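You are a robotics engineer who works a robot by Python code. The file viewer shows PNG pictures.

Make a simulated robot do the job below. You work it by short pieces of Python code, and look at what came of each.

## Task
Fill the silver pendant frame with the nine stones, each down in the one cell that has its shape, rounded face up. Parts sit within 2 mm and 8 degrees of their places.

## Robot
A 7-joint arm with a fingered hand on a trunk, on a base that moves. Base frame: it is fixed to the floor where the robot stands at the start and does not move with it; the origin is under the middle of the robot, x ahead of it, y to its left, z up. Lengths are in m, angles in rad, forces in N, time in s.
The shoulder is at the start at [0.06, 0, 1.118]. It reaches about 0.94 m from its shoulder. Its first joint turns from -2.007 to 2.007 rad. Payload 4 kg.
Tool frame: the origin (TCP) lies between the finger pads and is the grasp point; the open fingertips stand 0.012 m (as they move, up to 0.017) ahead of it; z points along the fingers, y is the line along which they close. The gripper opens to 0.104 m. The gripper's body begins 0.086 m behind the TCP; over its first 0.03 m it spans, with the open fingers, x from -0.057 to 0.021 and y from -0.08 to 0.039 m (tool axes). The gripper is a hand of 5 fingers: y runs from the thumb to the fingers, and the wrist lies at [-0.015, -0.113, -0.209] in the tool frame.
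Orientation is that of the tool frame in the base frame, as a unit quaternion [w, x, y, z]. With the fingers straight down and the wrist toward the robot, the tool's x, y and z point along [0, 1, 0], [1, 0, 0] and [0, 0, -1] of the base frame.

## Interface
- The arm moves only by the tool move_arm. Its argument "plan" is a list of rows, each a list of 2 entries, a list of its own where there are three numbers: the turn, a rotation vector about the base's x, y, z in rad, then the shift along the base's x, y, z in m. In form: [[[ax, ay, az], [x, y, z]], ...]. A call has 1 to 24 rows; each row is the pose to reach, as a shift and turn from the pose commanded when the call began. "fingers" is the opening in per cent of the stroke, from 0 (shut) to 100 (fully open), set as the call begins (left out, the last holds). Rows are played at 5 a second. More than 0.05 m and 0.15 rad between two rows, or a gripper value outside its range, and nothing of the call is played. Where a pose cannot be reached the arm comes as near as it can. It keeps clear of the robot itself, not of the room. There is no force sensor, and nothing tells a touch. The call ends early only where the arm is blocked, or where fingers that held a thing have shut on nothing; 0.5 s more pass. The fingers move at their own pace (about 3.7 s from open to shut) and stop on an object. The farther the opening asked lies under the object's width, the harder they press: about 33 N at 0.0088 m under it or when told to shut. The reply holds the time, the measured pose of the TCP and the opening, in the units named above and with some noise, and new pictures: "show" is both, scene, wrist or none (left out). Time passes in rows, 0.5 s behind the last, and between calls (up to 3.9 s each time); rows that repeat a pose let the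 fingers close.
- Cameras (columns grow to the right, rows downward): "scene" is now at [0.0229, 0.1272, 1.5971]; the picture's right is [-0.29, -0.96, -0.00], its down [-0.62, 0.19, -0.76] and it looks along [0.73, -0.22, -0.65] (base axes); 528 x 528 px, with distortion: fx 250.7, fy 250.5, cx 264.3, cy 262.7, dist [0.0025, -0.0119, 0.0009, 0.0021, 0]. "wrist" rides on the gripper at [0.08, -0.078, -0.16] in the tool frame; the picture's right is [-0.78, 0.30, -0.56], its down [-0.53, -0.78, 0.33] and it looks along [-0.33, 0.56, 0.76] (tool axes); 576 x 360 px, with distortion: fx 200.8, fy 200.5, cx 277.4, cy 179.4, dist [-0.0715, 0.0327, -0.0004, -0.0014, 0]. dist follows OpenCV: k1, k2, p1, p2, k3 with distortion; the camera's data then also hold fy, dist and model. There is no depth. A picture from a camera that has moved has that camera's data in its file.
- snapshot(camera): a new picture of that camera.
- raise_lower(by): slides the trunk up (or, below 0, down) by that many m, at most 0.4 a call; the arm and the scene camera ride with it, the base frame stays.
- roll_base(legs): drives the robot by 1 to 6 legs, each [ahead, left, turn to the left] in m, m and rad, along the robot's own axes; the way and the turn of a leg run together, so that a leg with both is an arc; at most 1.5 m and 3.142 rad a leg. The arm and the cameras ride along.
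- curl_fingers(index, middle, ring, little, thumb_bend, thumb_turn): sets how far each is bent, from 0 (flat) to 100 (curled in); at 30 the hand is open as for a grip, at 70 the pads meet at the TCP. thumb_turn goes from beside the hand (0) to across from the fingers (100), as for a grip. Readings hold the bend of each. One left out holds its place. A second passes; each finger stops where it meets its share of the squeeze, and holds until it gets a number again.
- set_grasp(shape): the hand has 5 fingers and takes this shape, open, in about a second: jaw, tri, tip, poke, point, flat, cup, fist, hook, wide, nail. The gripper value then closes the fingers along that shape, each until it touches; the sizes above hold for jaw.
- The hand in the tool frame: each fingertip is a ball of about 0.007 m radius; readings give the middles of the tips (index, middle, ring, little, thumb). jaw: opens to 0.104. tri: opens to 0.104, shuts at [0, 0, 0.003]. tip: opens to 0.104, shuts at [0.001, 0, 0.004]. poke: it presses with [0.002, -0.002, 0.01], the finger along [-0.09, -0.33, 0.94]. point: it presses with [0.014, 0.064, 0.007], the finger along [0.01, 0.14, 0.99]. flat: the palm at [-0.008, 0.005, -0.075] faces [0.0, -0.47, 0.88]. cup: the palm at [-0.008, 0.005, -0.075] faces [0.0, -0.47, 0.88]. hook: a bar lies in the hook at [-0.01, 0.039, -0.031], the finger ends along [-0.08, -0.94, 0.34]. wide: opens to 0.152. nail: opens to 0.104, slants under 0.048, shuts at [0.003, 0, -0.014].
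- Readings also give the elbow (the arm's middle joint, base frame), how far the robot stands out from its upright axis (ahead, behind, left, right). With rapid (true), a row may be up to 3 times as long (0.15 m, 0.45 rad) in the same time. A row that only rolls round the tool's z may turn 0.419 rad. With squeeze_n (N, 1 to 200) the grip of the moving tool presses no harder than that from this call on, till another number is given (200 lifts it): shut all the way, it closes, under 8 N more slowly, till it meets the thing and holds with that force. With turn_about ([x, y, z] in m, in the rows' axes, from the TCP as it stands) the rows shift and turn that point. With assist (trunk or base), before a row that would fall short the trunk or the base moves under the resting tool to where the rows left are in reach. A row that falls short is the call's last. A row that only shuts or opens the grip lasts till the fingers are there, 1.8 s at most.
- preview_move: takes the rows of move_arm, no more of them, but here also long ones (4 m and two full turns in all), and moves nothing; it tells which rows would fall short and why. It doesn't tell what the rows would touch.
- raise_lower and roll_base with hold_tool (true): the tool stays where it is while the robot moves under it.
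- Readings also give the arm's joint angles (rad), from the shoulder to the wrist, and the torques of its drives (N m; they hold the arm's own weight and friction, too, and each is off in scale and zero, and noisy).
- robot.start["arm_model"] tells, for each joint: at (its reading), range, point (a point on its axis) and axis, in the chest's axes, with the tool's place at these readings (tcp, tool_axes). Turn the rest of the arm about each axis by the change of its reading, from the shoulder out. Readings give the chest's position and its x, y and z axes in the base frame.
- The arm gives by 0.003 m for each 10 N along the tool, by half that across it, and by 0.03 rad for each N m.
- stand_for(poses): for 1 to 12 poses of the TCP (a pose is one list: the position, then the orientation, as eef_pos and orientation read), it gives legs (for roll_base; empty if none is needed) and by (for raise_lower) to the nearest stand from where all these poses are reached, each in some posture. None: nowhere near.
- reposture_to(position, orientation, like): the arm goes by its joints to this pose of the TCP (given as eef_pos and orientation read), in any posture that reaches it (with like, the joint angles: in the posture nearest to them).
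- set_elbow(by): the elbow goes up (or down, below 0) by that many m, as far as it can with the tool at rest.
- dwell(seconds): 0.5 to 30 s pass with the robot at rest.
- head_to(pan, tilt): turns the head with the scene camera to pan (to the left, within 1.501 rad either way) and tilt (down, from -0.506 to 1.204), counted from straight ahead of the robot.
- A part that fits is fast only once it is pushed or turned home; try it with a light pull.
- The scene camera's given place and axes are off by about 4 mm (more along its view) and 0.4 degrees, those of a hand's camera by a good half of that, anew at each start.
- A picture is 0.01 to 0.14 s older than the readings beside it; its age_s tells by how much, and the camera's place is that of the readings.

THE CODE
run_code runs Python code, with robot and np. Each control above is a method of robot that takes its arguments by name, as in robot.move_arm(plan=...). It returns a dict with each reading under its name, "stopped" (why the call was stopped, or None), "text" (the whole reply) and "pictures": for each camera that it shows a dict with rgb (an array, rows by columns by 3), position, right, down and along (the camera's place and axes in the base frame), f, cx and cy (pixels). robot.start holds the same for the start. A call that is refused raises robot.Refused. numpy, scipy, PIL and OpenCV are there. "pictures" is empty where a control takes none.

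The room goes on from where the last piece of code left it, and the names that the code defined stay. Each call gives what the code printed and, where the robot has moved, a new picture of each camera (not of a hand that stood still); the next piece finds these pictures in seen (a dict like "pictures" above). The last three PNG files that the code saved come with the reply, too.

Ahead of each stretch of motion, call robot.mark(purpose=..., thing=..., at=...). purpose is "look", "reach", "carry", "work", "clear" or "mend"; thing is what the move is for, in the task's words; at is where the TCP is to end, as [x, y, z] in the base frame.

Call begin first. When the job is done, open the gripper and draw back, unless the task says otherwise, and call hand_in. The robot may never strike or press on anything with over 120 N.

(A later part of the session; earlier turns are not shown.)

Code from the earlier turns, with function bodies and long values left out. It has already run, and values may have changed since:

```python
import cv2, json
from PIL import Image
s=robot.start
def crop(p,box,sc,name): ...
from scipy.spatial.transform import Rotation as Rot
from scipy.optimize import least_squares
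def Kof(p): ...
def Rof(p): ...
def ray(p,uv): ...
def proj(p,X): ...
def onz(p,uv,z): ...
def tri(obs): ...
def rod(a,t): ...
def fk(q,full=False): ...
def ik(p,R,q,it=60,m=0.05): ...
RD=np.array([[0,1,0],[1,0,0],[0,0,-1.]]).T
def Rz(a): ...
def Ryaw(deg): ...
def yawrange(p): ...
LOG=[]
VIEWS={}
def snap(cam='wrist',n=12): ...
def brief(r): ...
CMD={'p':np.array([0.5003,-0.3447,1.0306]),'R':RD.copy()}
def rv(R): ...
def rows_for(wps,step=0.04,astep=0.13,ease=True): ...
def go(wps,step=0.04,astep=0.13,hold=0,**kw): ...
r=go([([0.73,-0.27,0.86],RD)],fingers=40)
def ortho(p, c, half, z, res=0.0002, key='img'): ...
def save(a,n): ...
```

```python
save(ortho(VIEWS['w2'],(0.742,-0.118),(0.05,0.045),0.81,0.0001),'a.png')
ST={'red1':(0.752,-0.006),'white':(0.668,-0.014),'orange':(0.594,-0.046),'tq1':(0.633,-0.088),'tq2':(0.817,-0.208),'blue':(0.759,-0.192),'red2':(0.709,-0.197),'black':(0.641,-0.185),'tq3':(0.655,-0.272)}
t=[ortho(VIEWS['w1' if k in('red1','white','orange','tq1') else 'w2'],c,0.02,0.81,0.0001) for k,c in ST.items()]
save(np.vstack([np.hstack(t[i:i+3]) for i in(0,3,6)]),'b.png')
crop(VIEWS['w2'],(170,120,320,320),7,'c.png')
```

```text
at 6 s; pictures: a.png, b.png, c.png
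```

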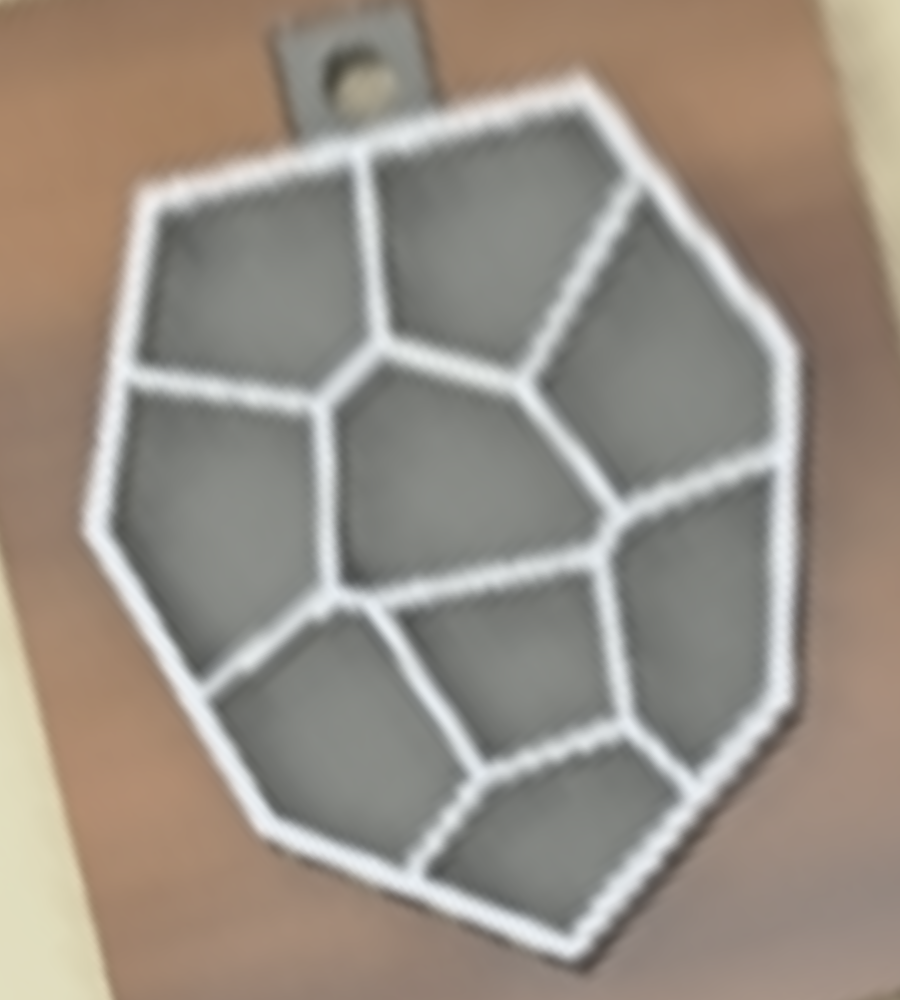

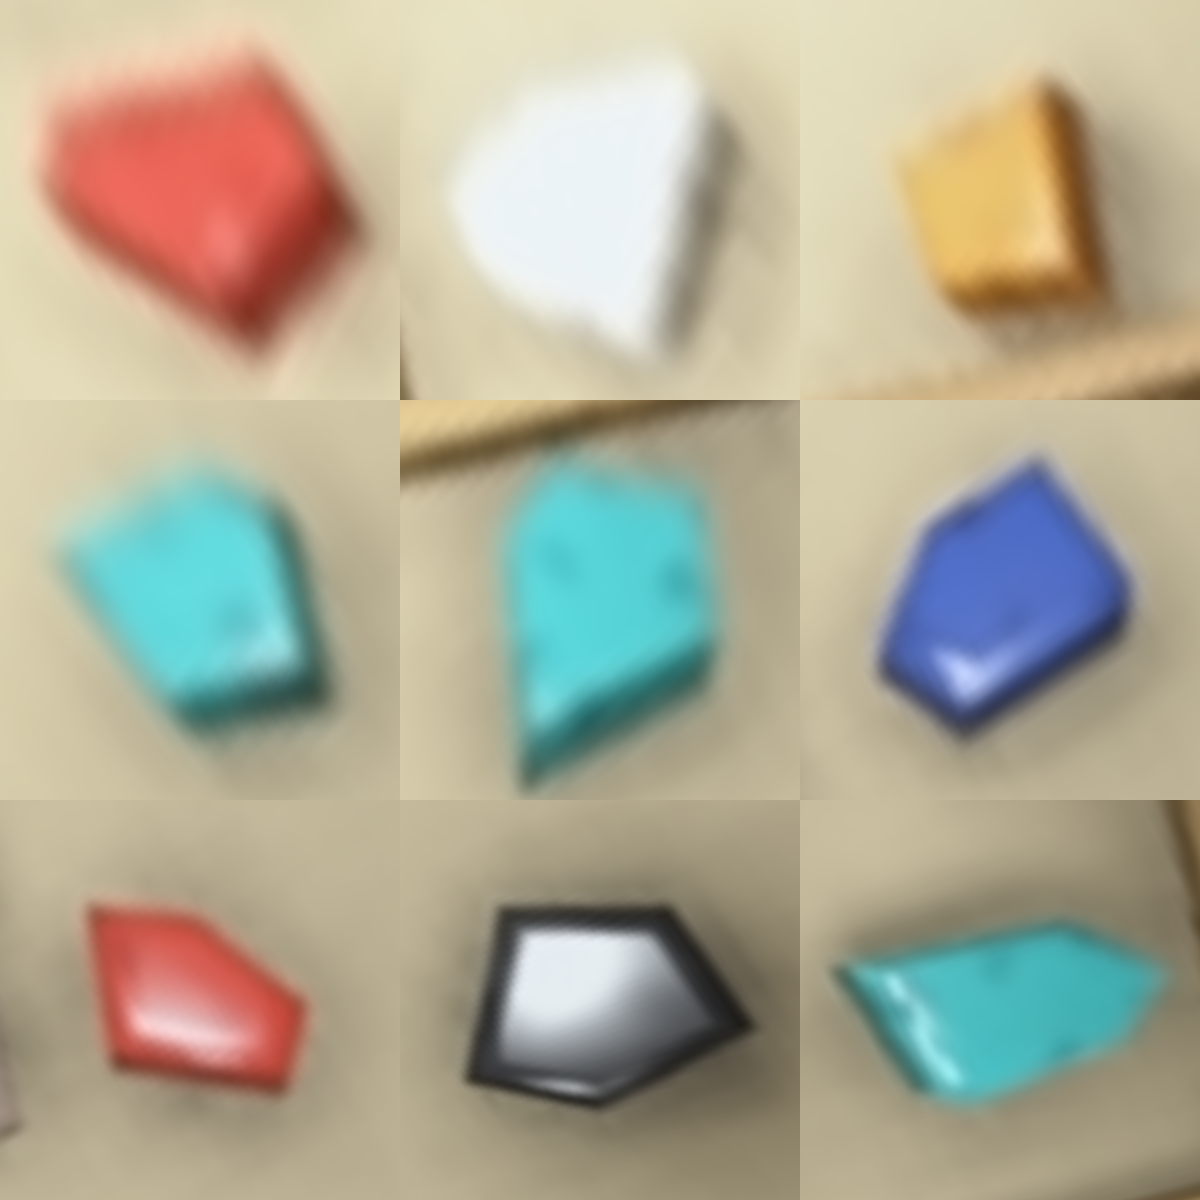

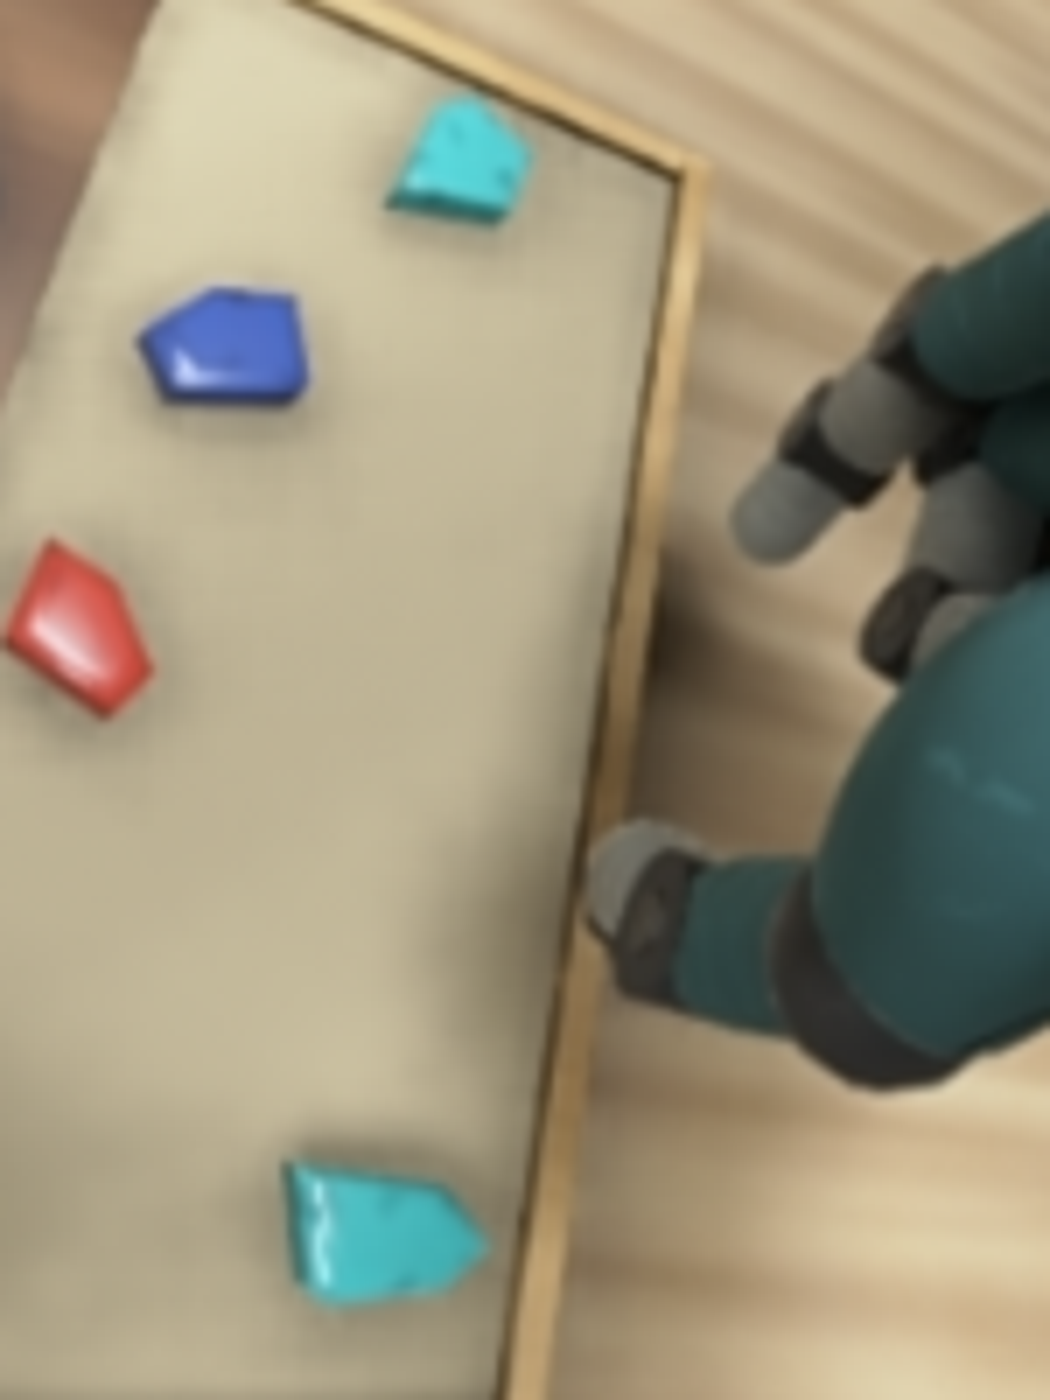

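```python
from scipy.ndimage import map_coordinates
from scipy.spatial import ConvexHull
from scipy.special import erf
VP=dict(O0=(148,200),O1=(585,88),O2=(787,350),O3=(782,697),O4=(575,950),O5=(265,822),O6=(95,525),T0=(360,148),T1=(642,175),T2=(785,455),T3=(698,795),T4=(408,880),T5=(197,697),T6=(120,378),I0=(380,345),I1=(522,385),I2=(618,520),I3=(600,555),I4=(625,722),I5=(482,775),I6=(372,603),I7=(333,595),I8=(320,405))
V={k:np.array([0.792-v[1]*1e-4,-0.073-v[0]*1e-4]) for k,v in VP.items()}
CELLS={k:v.split() for k,v in dict(A='O0 T0 I0 I8 T6',B='T0 O1 T1 I1 I0',C='T1 O2 T2 I2 I1',D='T2 O3 T3 I4 I3 I2',E='T3 O4 T4 I5 I4',F='T4 O5 T5 I7 I6 I5',G='T5 O6 T6 I8 I7',H='I8 I0 I1 I2 I3 I6 I7',J='I6 I3 I4 I5').items()}
def isouter(a,b): return a[0]!='I' and b[0]!='I'
def clip(P,n,c):
    out=[]
    for i in range(len(P)):
        a,b=P[i],P[(i+1)%len(P)];da,db=a@n-c,b@n-c
        if da<=0: out.append(a)
        if da*db<0: out.append(a+(b-a)*da/(da-db))
    return np.array(out)
def centroid(P):
    Q=np.roll(P,-1,0);m=P.mean(0);a=P-m;b=Q-m;w=a[:,0]*b[:,1]-a[:,1]*b[:,0]; return m+((a+b)*w[:,None]).sum(0)/(3*w.sum())
def cellpoly(k,din=0.0015,dout=0.0018):
    ns=CELLS[k];P0=np.array([V[n] for n in ns]);m=P0.mean(0);P=P0.copy()
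    for i in range(len(ns)):
        a,b=P0[i],P0[(i+1)%len(ns)];t=(b-a)/np.linalg.norm(b-a);n=np.array([t[1],-t[0]])
        if n@(a-m)<0:n=-n
        P=clip(P,n,a@n-(dout if isouter(ns[i],ns[(i+1)%len(ns)]) else din))
    return P
def stone3d(P,prof=((0,1),(0.005,1),(0.008,0.72))):
    c=centroid(P); return np.vstack([np.c_[(P-c)*sc,np.full(len(P),h)] for h,sc in prof])
def sdist(uv,pix):
    h=ConvexHull(uv); return (pix@h.equations[:,:2].T+h.equations[:,2]).max(1)
def alpha_patch(p,c,z=0.81,rad=0.021):
    ring=proj(p,[[c[0]+rad*np.cos(t),c[1]+rad*np.sin(t),z] for t in np.linspace(0,6.28,30)])
    lo=np.maximum(ring.min(0).astype(int),0);hi=np.minimum(ring.max(0).astype(int)+1,[575,359])
    U,W=np.meshgrid(np.arange(lo[0],hi[0]+1),np.arange(lo[1],hi[1]+1));pix=np.c_[U.ravel(),W.ravel()]
    d=sdist(ring,pix);pix=pix[d<0];d=d[d<0];col=p['img'][pix[:,1],pix[:,0]]
    bg=np.median(col[d>-1.5],0)
    ch=np.linalg.norm(col/col.sum(1,keepdims=True)-bg/bg.sum(),axis=1)
    return pix,col,bg,ch
MATCH={}
for k,c in ST.items():
    p=VIEWS['w1' if k in('red1','white','orange','tq1') else 'w2']
    pix,col,bg,ch=alpha_patch(p,c,rad=0.017 if k=='orange' else 0.021)
    if k=='black': al=np.maximum(np.clip((bg.sum()*0.85-col.sum(1))/(bg.sum()*.85-150),0,1),np.clip((col[:,2]-col[:,0]+20)/20,0,1))
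    else:
        u=col-np.outer(col@bg/(bg@bg),bg); m=np.linalg.norm(u,axis=1); f=u[m>np.percentile(m,85)].mean(0); al=np.clip(u@f/(f@f)*1.25,0,1)
    res=[]
    for ck in CELLS:
      for mir in(1,-1):
        M=stone3d(cellpoly(ck))*[1,mir,1]
        def f(x): return .5-.5*erf(sdist(proj(p,M@Rz(x[2]).T+[x[0]*1e-3+c[0],x[1]*1e-3+c[1],0.806]),pix)/1.0)-al
        best=min((least_squares(f,[0,0,a],max_nfev=12) for a in np.arange(-3,3.2,0.7)),key=lambda r:r.cost)
        res.append((round(best.cost,2),ck,mir,round((np.degrees(best.x[2])+180)%360-180),np.array(c)+best.x[:2]*1e-3))
    res.sort(key=lambda t:t[0]);MATCH[k]=res; print(k,[r_[:4] for r_ in res[:4]])
```

```text
red1 [(np.float64(0.69), 'B', 1, 133), (np.float64(1.91), 'C', 1, 84), (np.float64(1.95), 'B', -1, 29), (np.float64(1.99), 'H', -1, -21)]
white [(np.float64(2.76), 'H', 1, 67), (np.float64(3.14), 'C', 1, -44), (np.float64(4.1), 'B', 1, 15), (np.float64(4.17), 'G', 1, 150)]
orange [(np.float64(4.75), 'J', 1, -93), (np.float64(5.35), 'F', 1, -22), (np.float64(5.62), 'F', -1, -139), (np.float64(6.75), 'J', -1, 40)]
tq1 [(np.float64(1.3), 'A', 1, 112), (np.float64(2.25), 'A', -1, -57), (np.float64(3.45), 'C', -1, 72), (np.float64(3.46), 'F', 1, -12)]
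tq2 [(np.float64(1.78), 'C', 1, 148), (np.float64(4.02), 'C', -1, 160), (np.float64(4.03), 'A', 1, -172), (np.float64(4.08), 'H', 1, -98)]
blue [(np.float64(1.72), 'F', 1, -90), (np.float64(4.81), 'F', -1, -11), (np.float64(7.71), 'G', 1, -52), (np.float64(9.38), 'A', -1, -123)]
red2 [(np.float64(17.98), 'E', 1, -57), (np.float64(19.73), 'D', 1, 68), (np.float64(28.04), 'E', -1, -9), (np.float64(28.89), 'F', -1, 116)]
black [(np.float64(46.05), 'G', 1, 86), (np.float64(61.36), 'G', -1, -66), (np.float64(69.68), 'C', -1, -83), (np.float64(71.82), 'C', 1, -106)]
tq3 [(np.float64(3.29), 'D', 1, 103), (np.float64(17.07), 'F', -1, 146), (np.float64(17.45), 'F', 1, 66), (np.float64(20.1), 'D', -1, 104)]
at 6 s; pictures: none, as the robot has not moved
```

```python
ASSIGN={k:v[0][1] for k,v in MATCH.items()}
POSE={k:np.r_[v[0][4],np.radians(v[0][3])] for k,v in MATCH.items()}
def edges(P):
    m=P.mean(0);out=[]
    for i in range(len(P)):
        a,b=P[i],P[(i+1)%len(P)];L=np.linalg.norm(b-a);t=(b-a)/L;n=np.array([t[1],-t[0]])
        if n@(a-m)<0:n=-n
        out.append((a,t,n,L))
    return out
def pdist(P,x):
    E=edges(P);d=max((x-a)@n for a,t,n,L in E)
    if d<=0:return d
    return min(np.linalg.norm(x-a-t*np.clip((x-a)@t,0,L)) for a,t,n,L in E)
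def pinches(ck,margin=0.003):
    P=cellpoly(ck);E=edges(P);c=centroid(P);out=[]
    for i in range(len(E)):
        for j in range(i+1,len(E)):
            a,t,n,L=E[i];a2,t2,n2,L2=E[j];w=np.degrees(np.arccos(np.clip(-n@n2,-1,1)))
            if w>50 or min(L,L2)<2*margin:continue
            best=None
            for u in np.linspace(margin,L-margin,25):
                for v in np.linspace(margin,L2-margin,25):
                    p1=a+t*u;p2=a2+t2*v;d=p1-p2;d/=np.linalg.norm(d)
                    an=max(np.degrees(np.arccos(d@n)),np.degrees(np.arccos(-d@n2)));off=abs((c-p1)@[d[1],-d[0]]);mg=min(u,L-u,v,L2-v)
                    sc=an+off*1500-min(mg,0.006)*2500
                    if best is None or sc<best[0]:best=(sc,an,off,mg,p1,p2)
            sc,an,off,mg,p1,p2=best;b1=p1+n*0.0067;b2=p2+n2*0.0067
            out.append(dict(e=(i,j),w=w,an=an,off=off,mg=mg,p1=p1,p2=p2,b1=b1,b2=b2,dir=np.degrees(np.arctan2(*(b1-b2)[::-1])),width=np.linalg.norm(b1-b2)-0.014))
    return sorted(out,key=lambda g:g['an'])
def showp():
  for k,ck in ASSIGN.items():
    print(k,ck,round(np.degrees(POSE[k][2])))
    for g in pinches(ck):
        nb=[' '.join(f'{c2}:{pdist(cellpoly(c2),b)*1e3:.1f}' for c2 in CELLS if c2!=ck and pdist(cellpoly(c2),b)<0.009) for b in(g['b1'],g['b2'])]
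        print('   ',g['e'],'wedge %.0f ang %.0f off %.1f mg %.1f dir %.0f w %.1f'%(g['w'],g['an'],g['off']*1e3,g['mg']*1e3,g['dir'],g['width']*1e3),nb)
showp()
```

```text
red1 B 133
    (1, 4) wedge 27 ang 14 off 4.7 mg 4.2 dir -71 w 22.1 ['', 'A:-3.7']
    (0, 3) wedge 31 ang 15 off 3.3 mg 6.0 dir -0 w 20.0 ['', 'H:-3.7']
    (2, 4) wedge 36 ang 18 off 1.1 mg 5.8 dir -102 w 18.5 ['C:-3.7', 'A:-3.7']
    (1, 3) wedge 41 ang 21 off 3.6 mg 4.2 dir -36 w 24.0 ['', 'H:-3.7']
    (0, 2) wedge 45 ang 23 off 0.7 mg 6.1 dir 37 w 17.8 ['', 'C:-3.7']
white H 67
    (1, 4) wedge 28 ang 14 off 0.2 mg 6.7 dir -2 w 18.3 ['B:-3.7', 'F:6.6 J:-3.6']
    (2, 6) wedge 32 ang 16 off 0.2 mg 6.0 dir -70 w 20.6 ['C:-3.7', 'G:-3.7']
    (0, 4) wedge 33 ang 17 off 2.9 mg 3.3 dir 28 w 19.8 ['A:-3.7 B:8.0 G:8.1', 'F:8.5 J:-3.7']
orange J -93
    (0, 2) wedge 8 ang 5 off 0.7 mg 6.1 dir 16 w 14.4 ['H:-3.7', 'E:-3.7']
    (1, 3) wedge 24 ang 12 off 0.3 mg 6.0 dir -70 w 15.3 ['D:-3.7', 'F:-3.7']
tq1 A 112
    (1, 4) wedge 15 ang 8 off 0.6 mg 5.8 dir -91 w 19.8 ['B:-3.7', '']
    (0, 3) wedge 21 ang 11 off 0.8 mg 5.9 dir 3 w 17.9 ['', 'G:-3.7']
    (0, 2) wedge 31 ang 16 off 3.3 mg 3.5 dir 29 w 18.3 ['', 'B:7.7 G:8.1 H:-3.7']
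    (2, 4) wedge 36 ang 18 off 3.3 mg 3.5 dir -117 w 19.4 ['B:7.7 G:8.1 H:-3.7', '']
tq2 C 148
    (0, 3) wedge 4 ang 2 off 0.3 mg 5.8 dir -53 w 19.2 ['', 'H:-3.7']
    (1, 4) wedge 29 ang 15 off 0.0 mg 4.5 dir -106 w 20.2 ['', 'B:-3.7 H:8.4']
    (1, 3) wedge 37 ang 18 off 6.0 mg 4.4 dir -73 w 17.4 ['', 'H:-3.7 J:8.9']
    (2, 4) wedge 39 ang 20 off 2.5 mg 6.1 dir -139 w 18.7 ['D:-3.2', 'B:-3.7']
blue F -90
    (1, 4) wedge 4 ang 2 off 3.3 mg 5.9 dir 121 w 16.5 ['', 'H:6.0 J:-3.0']
    (2, 5) wedge 18 ang 9 off 0.6 mg 5.2 dir 46 w 21.8 ['G:-3.7', 'E:-3.6']
    (0, 4) wedge 35 ang 18 off 4.6 mg 5.6 dir 140 w 13.7 ['', 'J:-3.7']
red2 E -57
    (0, 2) wedge 3 ang 2 off 3.6 mg 3.2 dir -127 w 14.1 ['', 'F:-3.7 J:6.8']
    (1, 4) wedge 22 ang 11 off 3.0 mg 3.0 dir 146 w 17.8 ['', 'D:-3.7 J:8.1']
    (0, 3) wedge 31 ang 16 off 2.6 mg 5.6 dir -144 w 11.3 ['', 'F:8.5 J:-3.7']
    (1, 3) wedge 43 ang 22 off 2.5 mg 4.1 dir 179 w 12.6 ['', 'F:7.6 J:-3.7']
black G 86
    (1, 3) wedge 14 ang 7 off 4.7 mg 5.6 dir 87 w 18.0 ['', 'H:-3.7']
    (0, 3) wedge 27 ang 14 off 3.1 mg 5.9 dir 107 w 16.7 ['', 'H:-3.7']
    (2, 4) wedge 45 ang 23 off 0.3 mg 5.8 dir 14 w 22.5 ['A:-3.7', 'F:-3.7']
    (1, 4) wedge 43 ang 23 off 3.3 mg 3.0 dir 58 w 19.3 ['', 'F:-3.7 H:7.8 J:7.8']
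tq3 D 103
    (0, 3) wedge 9 ang 5 off 0.4 mg 6.3 dir -86 w 13.4 ['', 'H:8.0 J:-3.7']
    (1, 3) wedge 49 ang 25 off 7.8 mg 3.0 dir -106 w 9.7 ['', 'E:6.4 J:-3.4']
    (1, 5) wedge 28 ang 25 off 0.3 mg 3.0 dir -151 w 20.0 ['', 'C:-3.2 H:6.2']
    (0, 2) wedge 46 ang 37 off 7.3 mg 3.0 dir -61 w 11.0 ['', 'E:-3.7 J:6.8']
at 6 s; pictures: none, as the robot has not moved
```

```python
def look(name,r=None,n=16):
    p=snap(n=n); p['r']=r or LOG[-1]; VIEWS[name]=p; return p
robot.mark(purpose='reach',thing='blue stone',at=[0.759,-0.192,0.82])
r=go([([0.759,-0.192,0.852],Ryaw(-44))],fingers=30); print(r['fingertips'])
p=look('w3'); print(p['position'])
crop(p,(0,100,330,360),4,'a.png')
save(np.hstack([ortho(VIEWS[k],(0.715,-0.13),(0.16,0.18),0.81,0.0005) for k in('w2','w3')]),'b.png')
```

```text
{'stopped': None, 'time': 7.3, 'eef_pos': [0.7569, -0.1926, 0.8525], 'orientation': [-0.002, 0.921, 0.39, 0.0], 'width': 0.029, 'bend': [58.0, 93.0, 95.0, 96.0, 58.0, 100.0], 'joint angles': [0.513, 0.876, 0.372, 1.712, 1.457, -0.524, -1.206], 'chest position': [0.1616, -0.0202, 1.1185]}
[[-0.0001, 0.0224, 0.0041], [-0.0087, -0.0039, -0.0466], [-0.0245, -0.0067, -0.0547], [-0.0353, -0.0084, -0.0606], [0.0001, -0.0235, 0.0031]]
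[ 0.7574 -0.0797  1.0129]
at 7 s; pictures: scene, wrist, a.png, b.png
```

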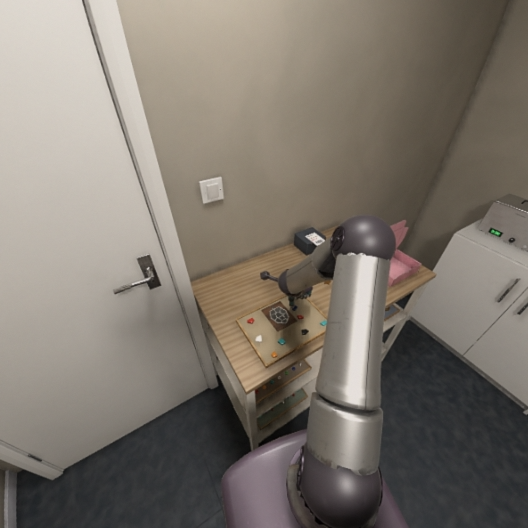

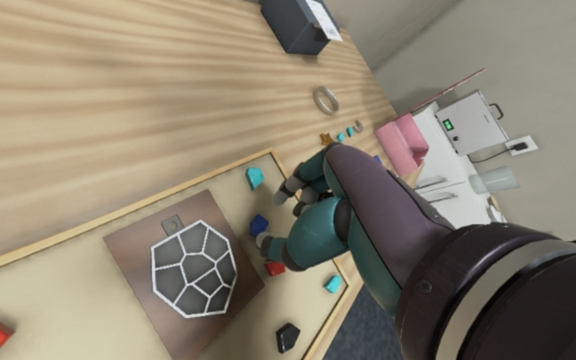

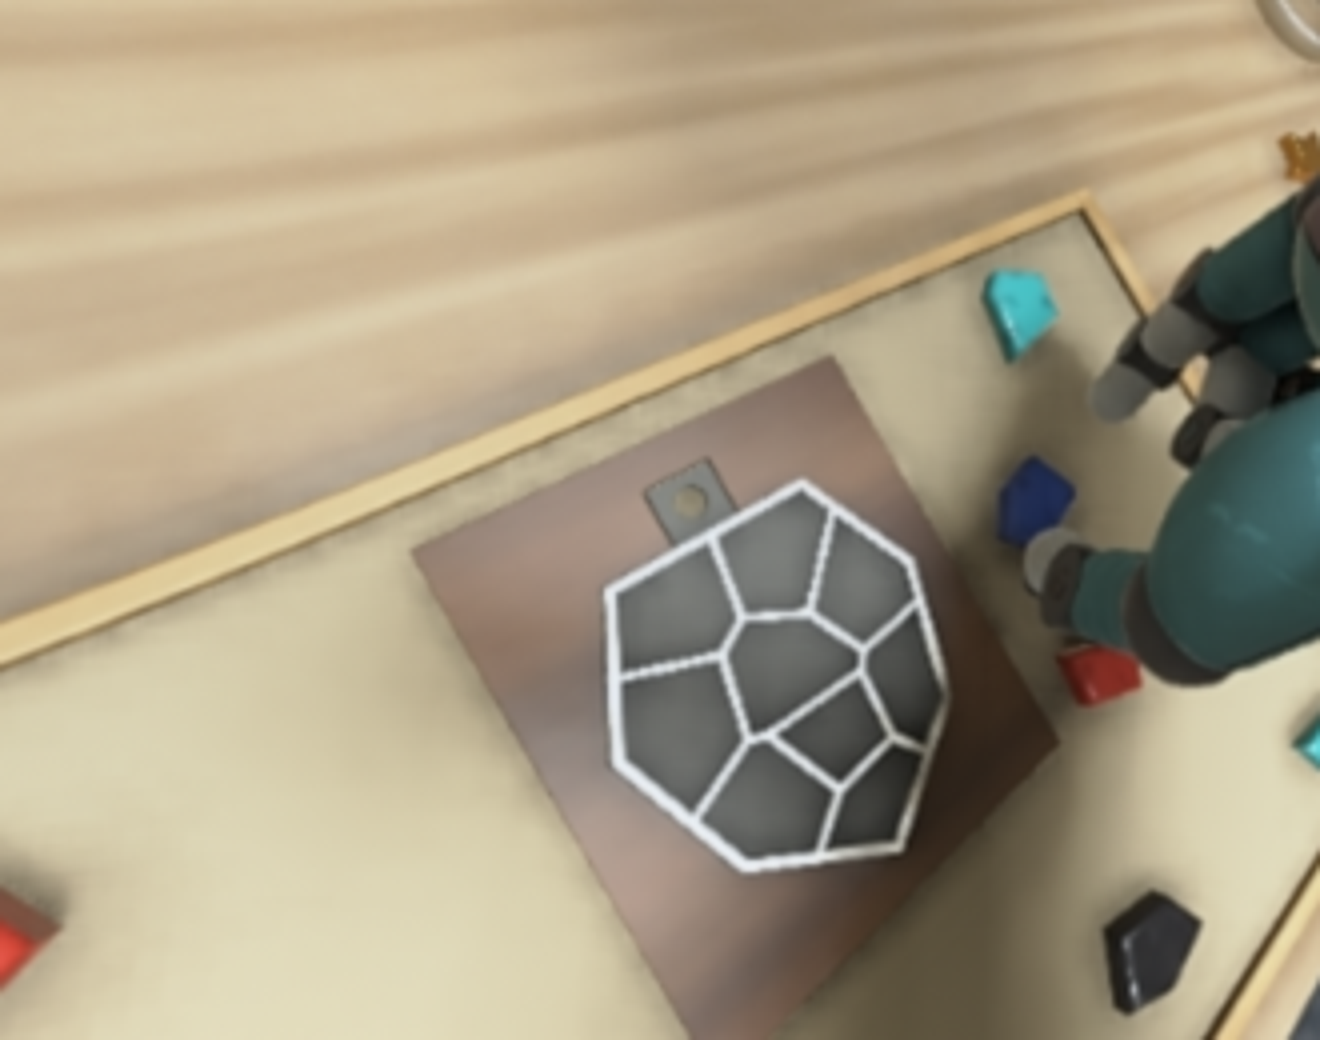

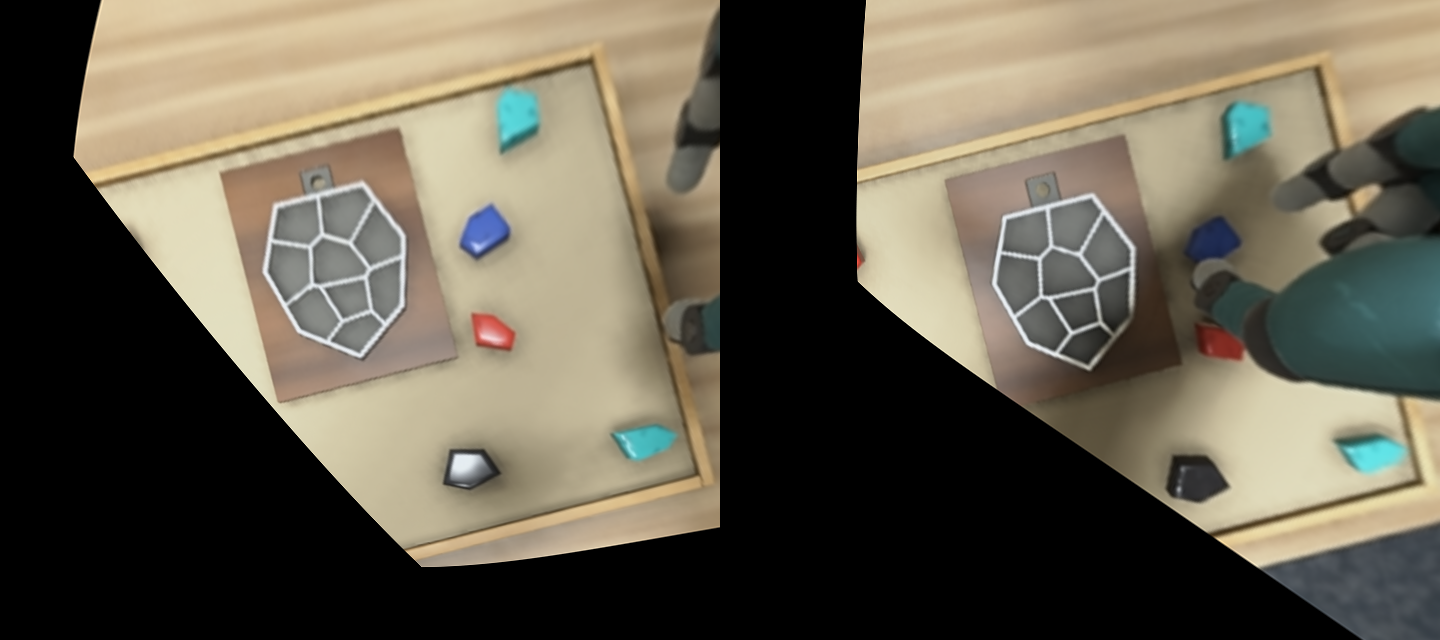

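```python
# camera-in-tool as reported
def qR(q): return Rot.from_quat([q[1],q[2],q[3],q[0]]).as_matrix()
VIEWS['w0']['r']=s; VIEWS['w1']['r']=LOG[0]
for k in('w0','w1','w2','w3'):
    p=VIEWS[k];r=p['r'];Rt=qR(r['orientation']);pf,Rf=fk(np.array(r['joint angles']));Rc=np.array(r['chest axes']).T
    print(k,Rt.T@(p['position']-r['eef_pos']),rv(Rt.T@Rof(p)),'fk',Rc@pf+r['chest position']-r['eef_pos'],(Rc@Rf).T@(p['position']-Rc@pf-r['chest position']),rv((Rc@Rf).T@Rof(p)))
WALLS=sorted({tuple(sorted((ns[i],ns[(i+1)%len(ns)]))) for ns in CELLS.values() for i in range(len(ns))})
def samp(img,uv): return map_coordinates(img,[uv[...,1],uv[...,0]],order=3,mode='nearest',prefilter=False)
from scipy.ndimage import spline_filter
def gray(p):
    if 'g' not in p: p['g']=spline_filter(p['img']@np.array([.3,.5,.2]),3)
    return p['g']
def ridge(p,A,B,srch=2.0):
    ts=np.linspace(0,1,14)[:,None];uv=proj(p,A+(B-A)*ts)
    if uv.min()<4 or uv[:,0].max()>571 or uv[:,1].max()>355:return None
    t=uv[-1]-uv[0];t/=np.linalg.norm(t);n=np.array([-t[1],t[0]]);o=np.arange(-srch-3,srch+3.01,0.1)
    S=samp(gray(p),uv[:,None]+o[None,:,None]*n);pr=S.mean(0)
    i=np.argmax(np.where(abs(o)<=srch,pr,-1));l=pr[max(0,i-30):i+1].min();r=pr[i:i+31].min();lo=max(l,r)
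    if pr[i]-lo<25 or S[:,i].std()>0.3*(pr[i]-lo):return None
    w=np.clip(pr-(lo+0.35*(pr[i]-lo)),0,None);a=i
    while a>0 and w[a]>0:a-=1
    b=i
    while b<len(o)-1 and w[b]>0:b+=1
    off=(w[a:b]*o[a:b]).sum()/w[a:b].sum()
    return proj(p,(A+B)/2)[0]+off*n,n,(b-a)*.1,pr[i],lo
def meas_frame(p,z,srch=2.0,skip=None):
    out=[]
    for a,b in WALLS:
        L=np.linalg.norm(V[a]-V[b])
        if L<0.008:continue
        m=0.0028/L;ns=max(1,int(round((L-0.0056)/0.006)));e=np.linspace(m,1-m,ns+1)
        for i in range(ns):
            A=np.r_[V[a]+(V[b]-V[a])*e[i],z];B=np.r_[V[a]+(V[b]-V[a])*e[i+1],z]
            if skip is not None and skip(proj(p,[A,(A+B)/2,B])):continue
            q=ridge(p,A,B,srch)
            if q: out.append((a,b,(e[i]+e[i+1])/2)+q)
    return out
def hs(k,z): return ortho(VIEWS[k],(0.74,-0.12),(0.075,0.065),z,0.00025)
save(np.vstack([np.hstack([(hs('w2',z)+hs('w3',z))/2 for z in zz]) for zz in((0.815,0.817,0.819),(0.821,0.823,0.825))]),'a.png')
def over(p,box,sc,polys=(),pts=(),circ=(),gain=1.0):
    x0,y0,x1,y1=box;im=cv2.resize(np.clip(p['img'][y0:y1,x0:x1]*gain,0,255).astype(np.float32),None,fx=sc,fy=sc,interpolation=cv2.INTER_CUBIC);im=np.clip(im,0,255).astype(np.uint8)
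    T=lambda uv:np.round(((np.array(uv)-[x0,y0]+.5)*sc-.5)*16).astype(np.int32)
    for uv,col in polys: cv2.polylines(im,[T(uv)],True,col,1,cv2.LINE_AA,4)
    for uv,col in pts: cv2.circle(im,tuple(int(v) for v in T(uv)),32,col,-1,cv2.LINE_AA,4)
    return im
def ballpoly(p,X,r=0.007):
    d=X-p['position'];d/=np.linalg.norm(d);a=np.cross(d,[0.3,0.5,1]);a/=np.linalg.norm(a);b=np.cross(d,a);t=np.linspace(0,6.283,40)[:,None]
    return proj(p,X+r*(a*np.cos(t)+b*np.sin(t)))
ims=[]
for k in('w2','w3'):
    p=VIEWS[k];r=p['r'];Rt=qR(r['orientation']);tp=p['position']-Rt@[0.08,-0.078,-0.16]
    ims.append(over(p,(245,170,305,270),10,[(ballpoly(p,tp+Rt@r['fingertips'][i]),(255,255,0)) for i in(0,4)],gain=1.4))
save(np.hstack(ims),'b.png')
```

```text
w0 [ 0.083  -0.0767 -0.1583] [-0.6729  0.6716  2.5073] fk [ 0.0007  0.0016 -0.0017] [ 0.0815 -0.0772 -0.16  ] [-0.6733  0.6713  2.509 ]
w1 [ 0.0803 -0.0789 -0.1599] [-0.6735  0.6749  2.5068] fk [-0.0002 -0.0002 -0.0004] [ 0.0806 -0.0781 -0.1605] [-0.6735  0.6714  2.5097]
w2 [ 0.08   -0.078  -0.1606] [-0.6726  0.6748  2.507 ] fk [-0.0018 -0.0004  0.0024] [ 0.0803 -0.0759 -0.1584] [-0.671   0.6719  2.5067]
w3 [ 0.0817 -0.0788 -0.16  ] [-0.6714  0.6739  2.5074] fk [-0.0009  0.0005  0.0006] [ 0.0822 -0.0775 -0.1595] [-0.6723  0.6724  2.5104]
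at 7 s; pictures: a.png, b.png
```

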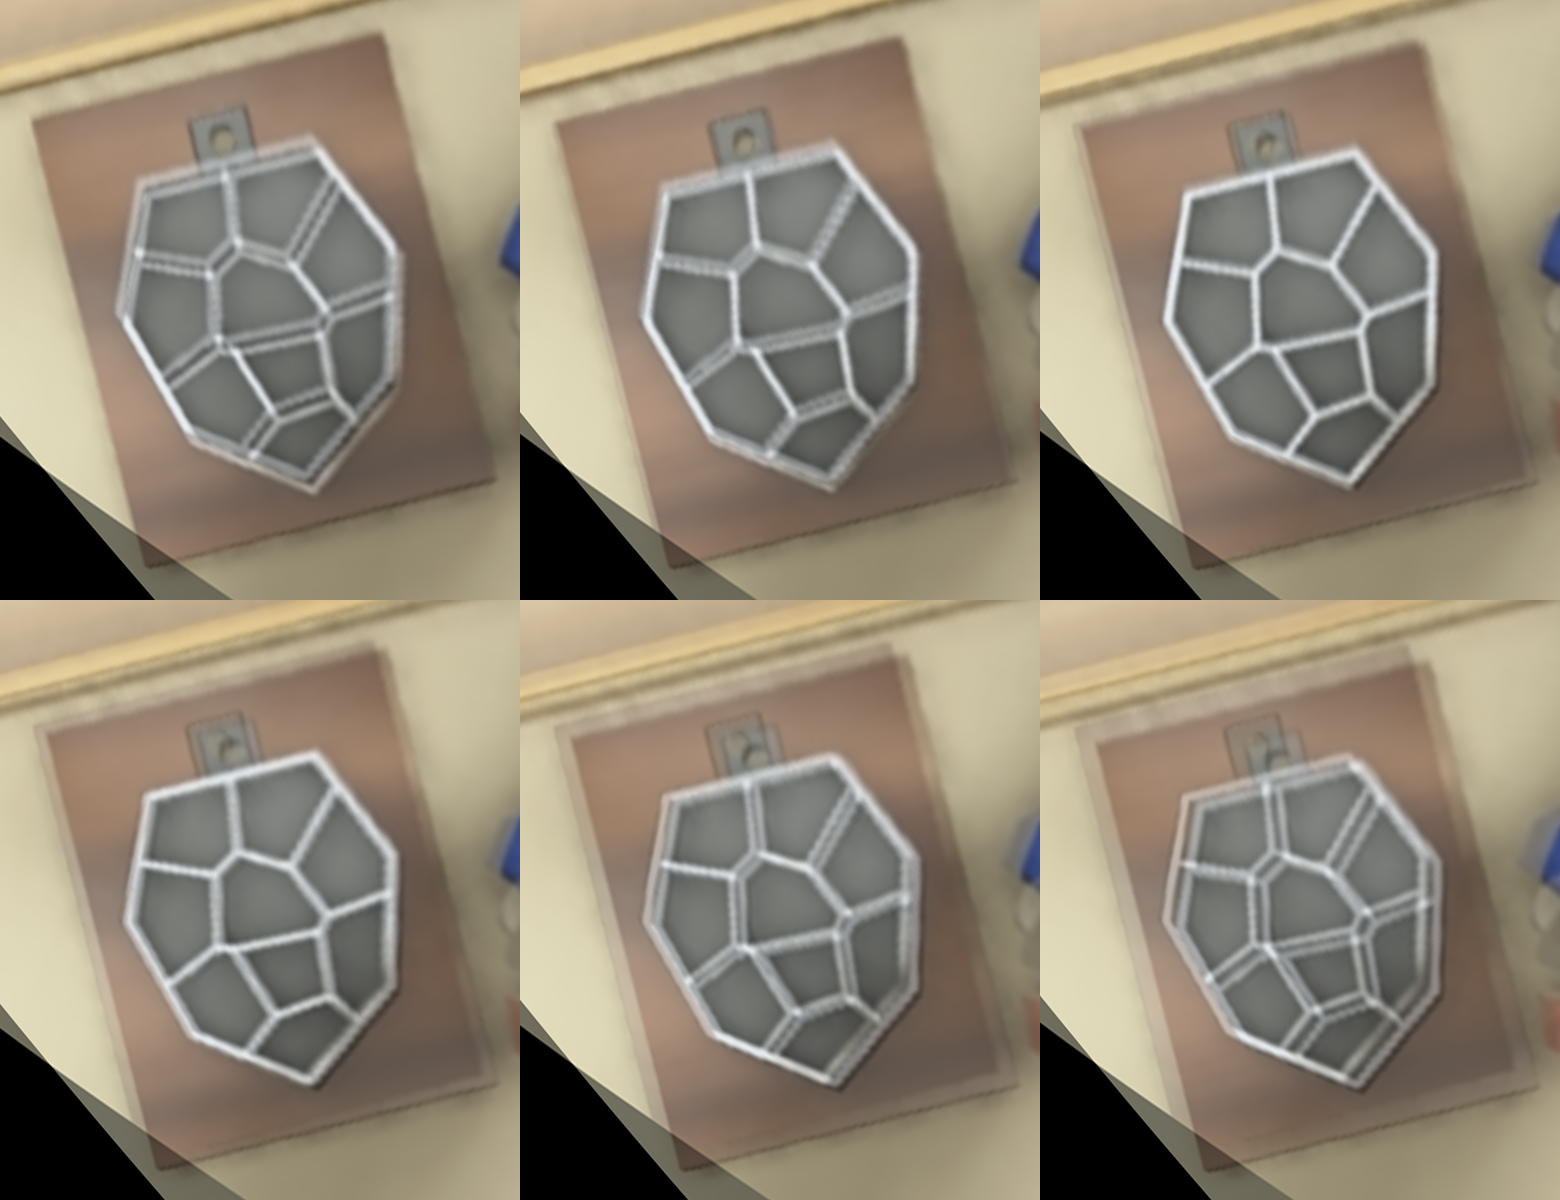

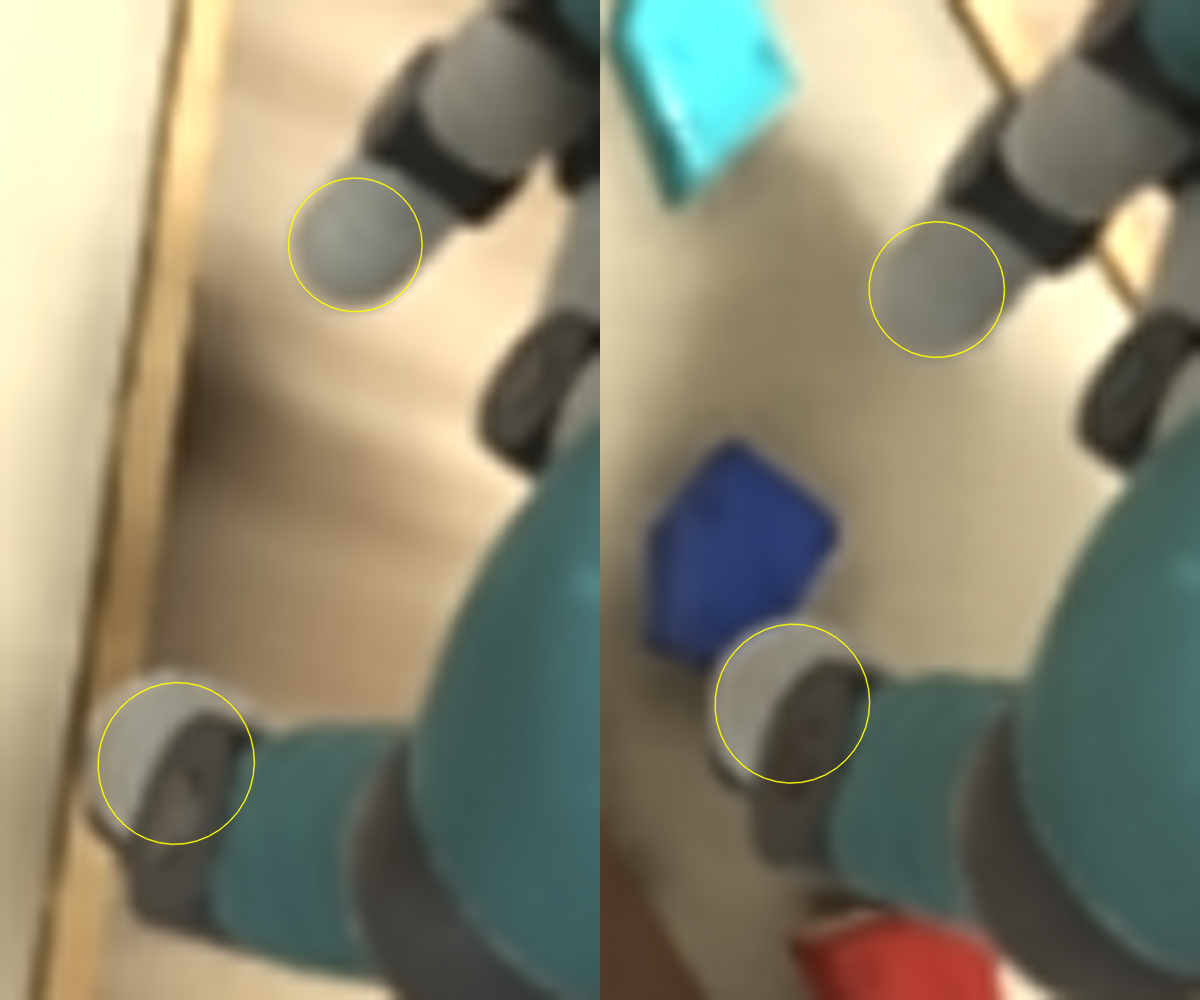

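```python
ZW=0.820; ZP=0.8155
c2=VIEWS['w2']['position']
V={k:(c2+(np.r_[v,0.81]-c2)*(c2[2]-ZW)/(c2[2]-0.81))[:2] for k,v in {k:np.array([0.792-v[1]*1e-4,-0.073-v[0]*1e-4]) for k,v in VP.items()}.items()}
PAD=onz(VIEWS['w2'],(np.array([(402,298),(773,470),(628,848),(46,716)])+.5)/4-.5,ZP)[:,:2]
MOUNT=np.zeros(6)
def corr(p,m=None,d=None):
    m=MOUNT if m is None else m; R=Rof(p.get('raw',p)); pos=p.get('raw',p)['position']+R@m[:3]*1e-3; R=R@Rot.from_rotvec(m[3:]*1e-3).as_matrix()
    if d is not None: pos=pos+d[:3]*1e-3; R=Rot.from_rotvec(d[3:]*1e-3).as_matrix()@R
    q=dict(p); q['raw']={k:p.get('raw',p)[k] for k in('position','right','down','along')}; q.update(position=pos,right=R[:,0],down=R[:,1],along=R[:,2]); return q
def step_edge(p,A,B,srch=2.0,minc=18,sign=0):
    ts=np.linspace(0,1,14)[:,None];uv=proj(p,A+(B-A)*ts)
    if uv.min()<4 or uv[:,0].max()>571 or uv[:,1].max()>355:return None
    t=uv[-1]-uv[0];t/=np.linalg.norm(t);n=np.array([-t[1],t[0]]);o=np.arange(-srch-2,srch+2.01,0.1)
    S=samp(gray(p),uv[:,None]+o[None,:,None]*n);G=np.gradient(S,axis=1)*10;g=G.mean(0);g=abs(g) if sign==0 else g*sign
    i=np.argmax(np.where(abs(o)<=srch,g,-1))
    if g[i]<minc/2 or G[:,i].std()>0.4*g[i] or abs(o[i])>srch-.15:return None
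    w=np.clip(g-.5*g[i],0,None)*(abs(o-o[i])<1.5)
    return proj(p,(A+B)/2)[0]+n*(w@o)/w.sum(),n
HANDMASK=np.array([(268,180),(290,160),(325,135),(576,135),(576,360),(380,360),(340,275),(285,283),(250,265),(248,225)],np.float32)
def inhand(uv): return any(cv2.pointPolygonTest(HANDMASK,(float(u),float(v)),False)>=0 for u,v in uv)
def meas_pad(p,srch=2.5):
    out=[]
    for i in range(4):
        a,b=PAD[i],PAD[(i+1)%4]
        for t in np.arange(0.05,0.9,0.15):
            A=np.r_[a+(b-a)*t,ZP];B=np.r_[a+(b-a)*(t+.15),ZP]
            if inhand(proj(p,[A,(A+B)/2,B])):continue
            q=step_edge(p,A,B,srch,sign=-1)
            if q:
                n=np.array([(b-a)[1],-(b-a)[0]]);n/=np.linalg.norm(n);n*=np.sign(n@(a-PAD.mean(0)))
                out.append((i,t+.075)+q+(float(n@(p['position'][:2]-a)>0),))
    return out
DV={};PADH=0.001
def ba(keys,sp=0.4,sr=0.8,it=3):
    global V,PAD,ZW,ZP,MOUNT,PADH
    names=list(V)
    for k in keys: DV.setdefault(k,np.zeros(6)); gray(VIEWS[k])
    for _ in range(it):
        M={};
        for k in keys:
            p=corr(VIEWS[k],None,DV[k]); M[k]=(meas_frame(p,ZW,1.5,VIEWS[k].get('skip',inhand)),meas_pad(p))
        def un(x): return x[:6],x[6],x[7],x[8],x[9:17].reshape(4,2)*1e-3,dict(zip(names,x[17:17+2*len(names)].reshape(-1,2)*1e-3)),x[17+2*len(names):].reshape(-1,6)
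        x0=np.r_[MOUNT,ZW*1e3,ZP*1e3,PADH*1e3,PAD.ravel()*1e3,np.ravel([V[n] for n in names])*1e3,np.ravel([DV[k] for k in keys])]
        def f(x,rep=False):
            m,zw,zp,ph,pad,vv,dv=un(x);out=[m[:3]/2,m[3:]/4,(dv[:,:3]/sp).ravel(),(dv[:,3:]/sr).ravel(),(x[8:17+2*len(names)]-x0[8:17+2*len(names)])/4]
            for k,d in zip(keys,dv):
                p=corr(VIEWS[k],m,d);F,Pd=M[k]
                if len(F)+len(Pd)==0:continue
                X=[np.r_[vv[q[0]]*(1-q[2])+vv[q[1]]*q[2],zw*1e-3] for q in F]+[np.r_[pad[q[0]]*(1-q[1])+pad[(q[0]+1)%4]*q[1],(zp-ph*q[4])*1e-3] for q in Pd]
                e=((proj(p,X)-np.array([q[3] for q in F]+[q[2] for q in Pd]))*np.array([q[4] for q in F]+[q[3] for q in Pd])).sum(1)
                if rep:print(k,len(F),len(Pd),'rms %.2f %.2f'%(np.sqrt(np.mean(e[:len(F)]**2)) if F else 0,np.sqrt(np.mean(e[len(F):]**2)) if Pd else 0),d.round(2))
                out.append(e/0.2)
            for t,(a,b) in dict(T0=('O0','O1'),T1=('O1','O2'),T2=('O2','O3'),T3=('O3','O4'),T4=('O4','O5'),T5=('O5','O6'),T6=('O6','O0')).items():
                u=vv[b]-vv[a];w=vv[t]-vv[a];out.append([(u[0]*w[1]-u[1]*w[0])/np.linalg.norm(u)/5e-5])
            return np.concatenate(out)
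        R=least_squares(f,x0,loss='soft_l1',diff_step=None,max_nfev=15)
        MOUNT,zw,zp,ph,PAD,V,dv=un(R.x);ZW=zw*1e-3;ZP=zp*1e-3;PADH=ph*1e-3
        for k,d in zip(keys,dv):DV[k]=d
    f(R.x,True);sd=np.sqrt(np.diag(np.linalg.inv(R.jac.T@R.jac)));print('mount',MOUNT.round(2),'sd',sd[:9].round(2),'ZW %.4f ZP %.4f padh %.4f'%(ZW,ZP,PADH))
    return M
M=ba(['w1','w2','w3'])
def frame_polys(p,col=(255,0,0)): return [(proj(p,[np.r_[V[a],ZW],np.r_[V[b],ZW]]),col) for a,b in WALLS]
ims=[]
for k,box in(('w2',(10,70,200,220)),('w3',(90,185,280,335))):
    p=corr(VIEWS[k],None,DV[k]);ims.append(over(p,box,5,frame_polys(p),[(q[3],(0,0,255)) for q in M[k][0]]+[(q[2],(0,255,0)) for q in M[k][1]]))
save(np.vstack(ims),'a.png')
print([np.linalg.norm(PAD[i]-PAD[i-1]) for i in range(4)])
```

```text
w1 55 24 rms 0.12 0.10 [ 0.09  0.09  0.3   0.24 -0.41 -0.07]
w2 55 24 rms 0.04 0.06 [-0.09  0.05 -0.06 -0.02  0.32 -0.48]
w3 55 17 rms 0.05 0.11 [-0.06 -0.15 -0.21 -0.12  0.2   0.89]
mount [ 0.33 -1.12  0.69  1.88 -0.48 -2.47] sd [1.33 1.02 1.73 1.85 1.8  2.44 2.26 2.28 0.5 ] ZW 0.8211 ZP 0.8170 padh 0.0026
[np.float64(0.11517142497254865), np.float64(0.08982247221066095), np.float64(0.11506085316420939), np.float64(0.09037027183525212)]
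at 7 s; pictures: a.png
```

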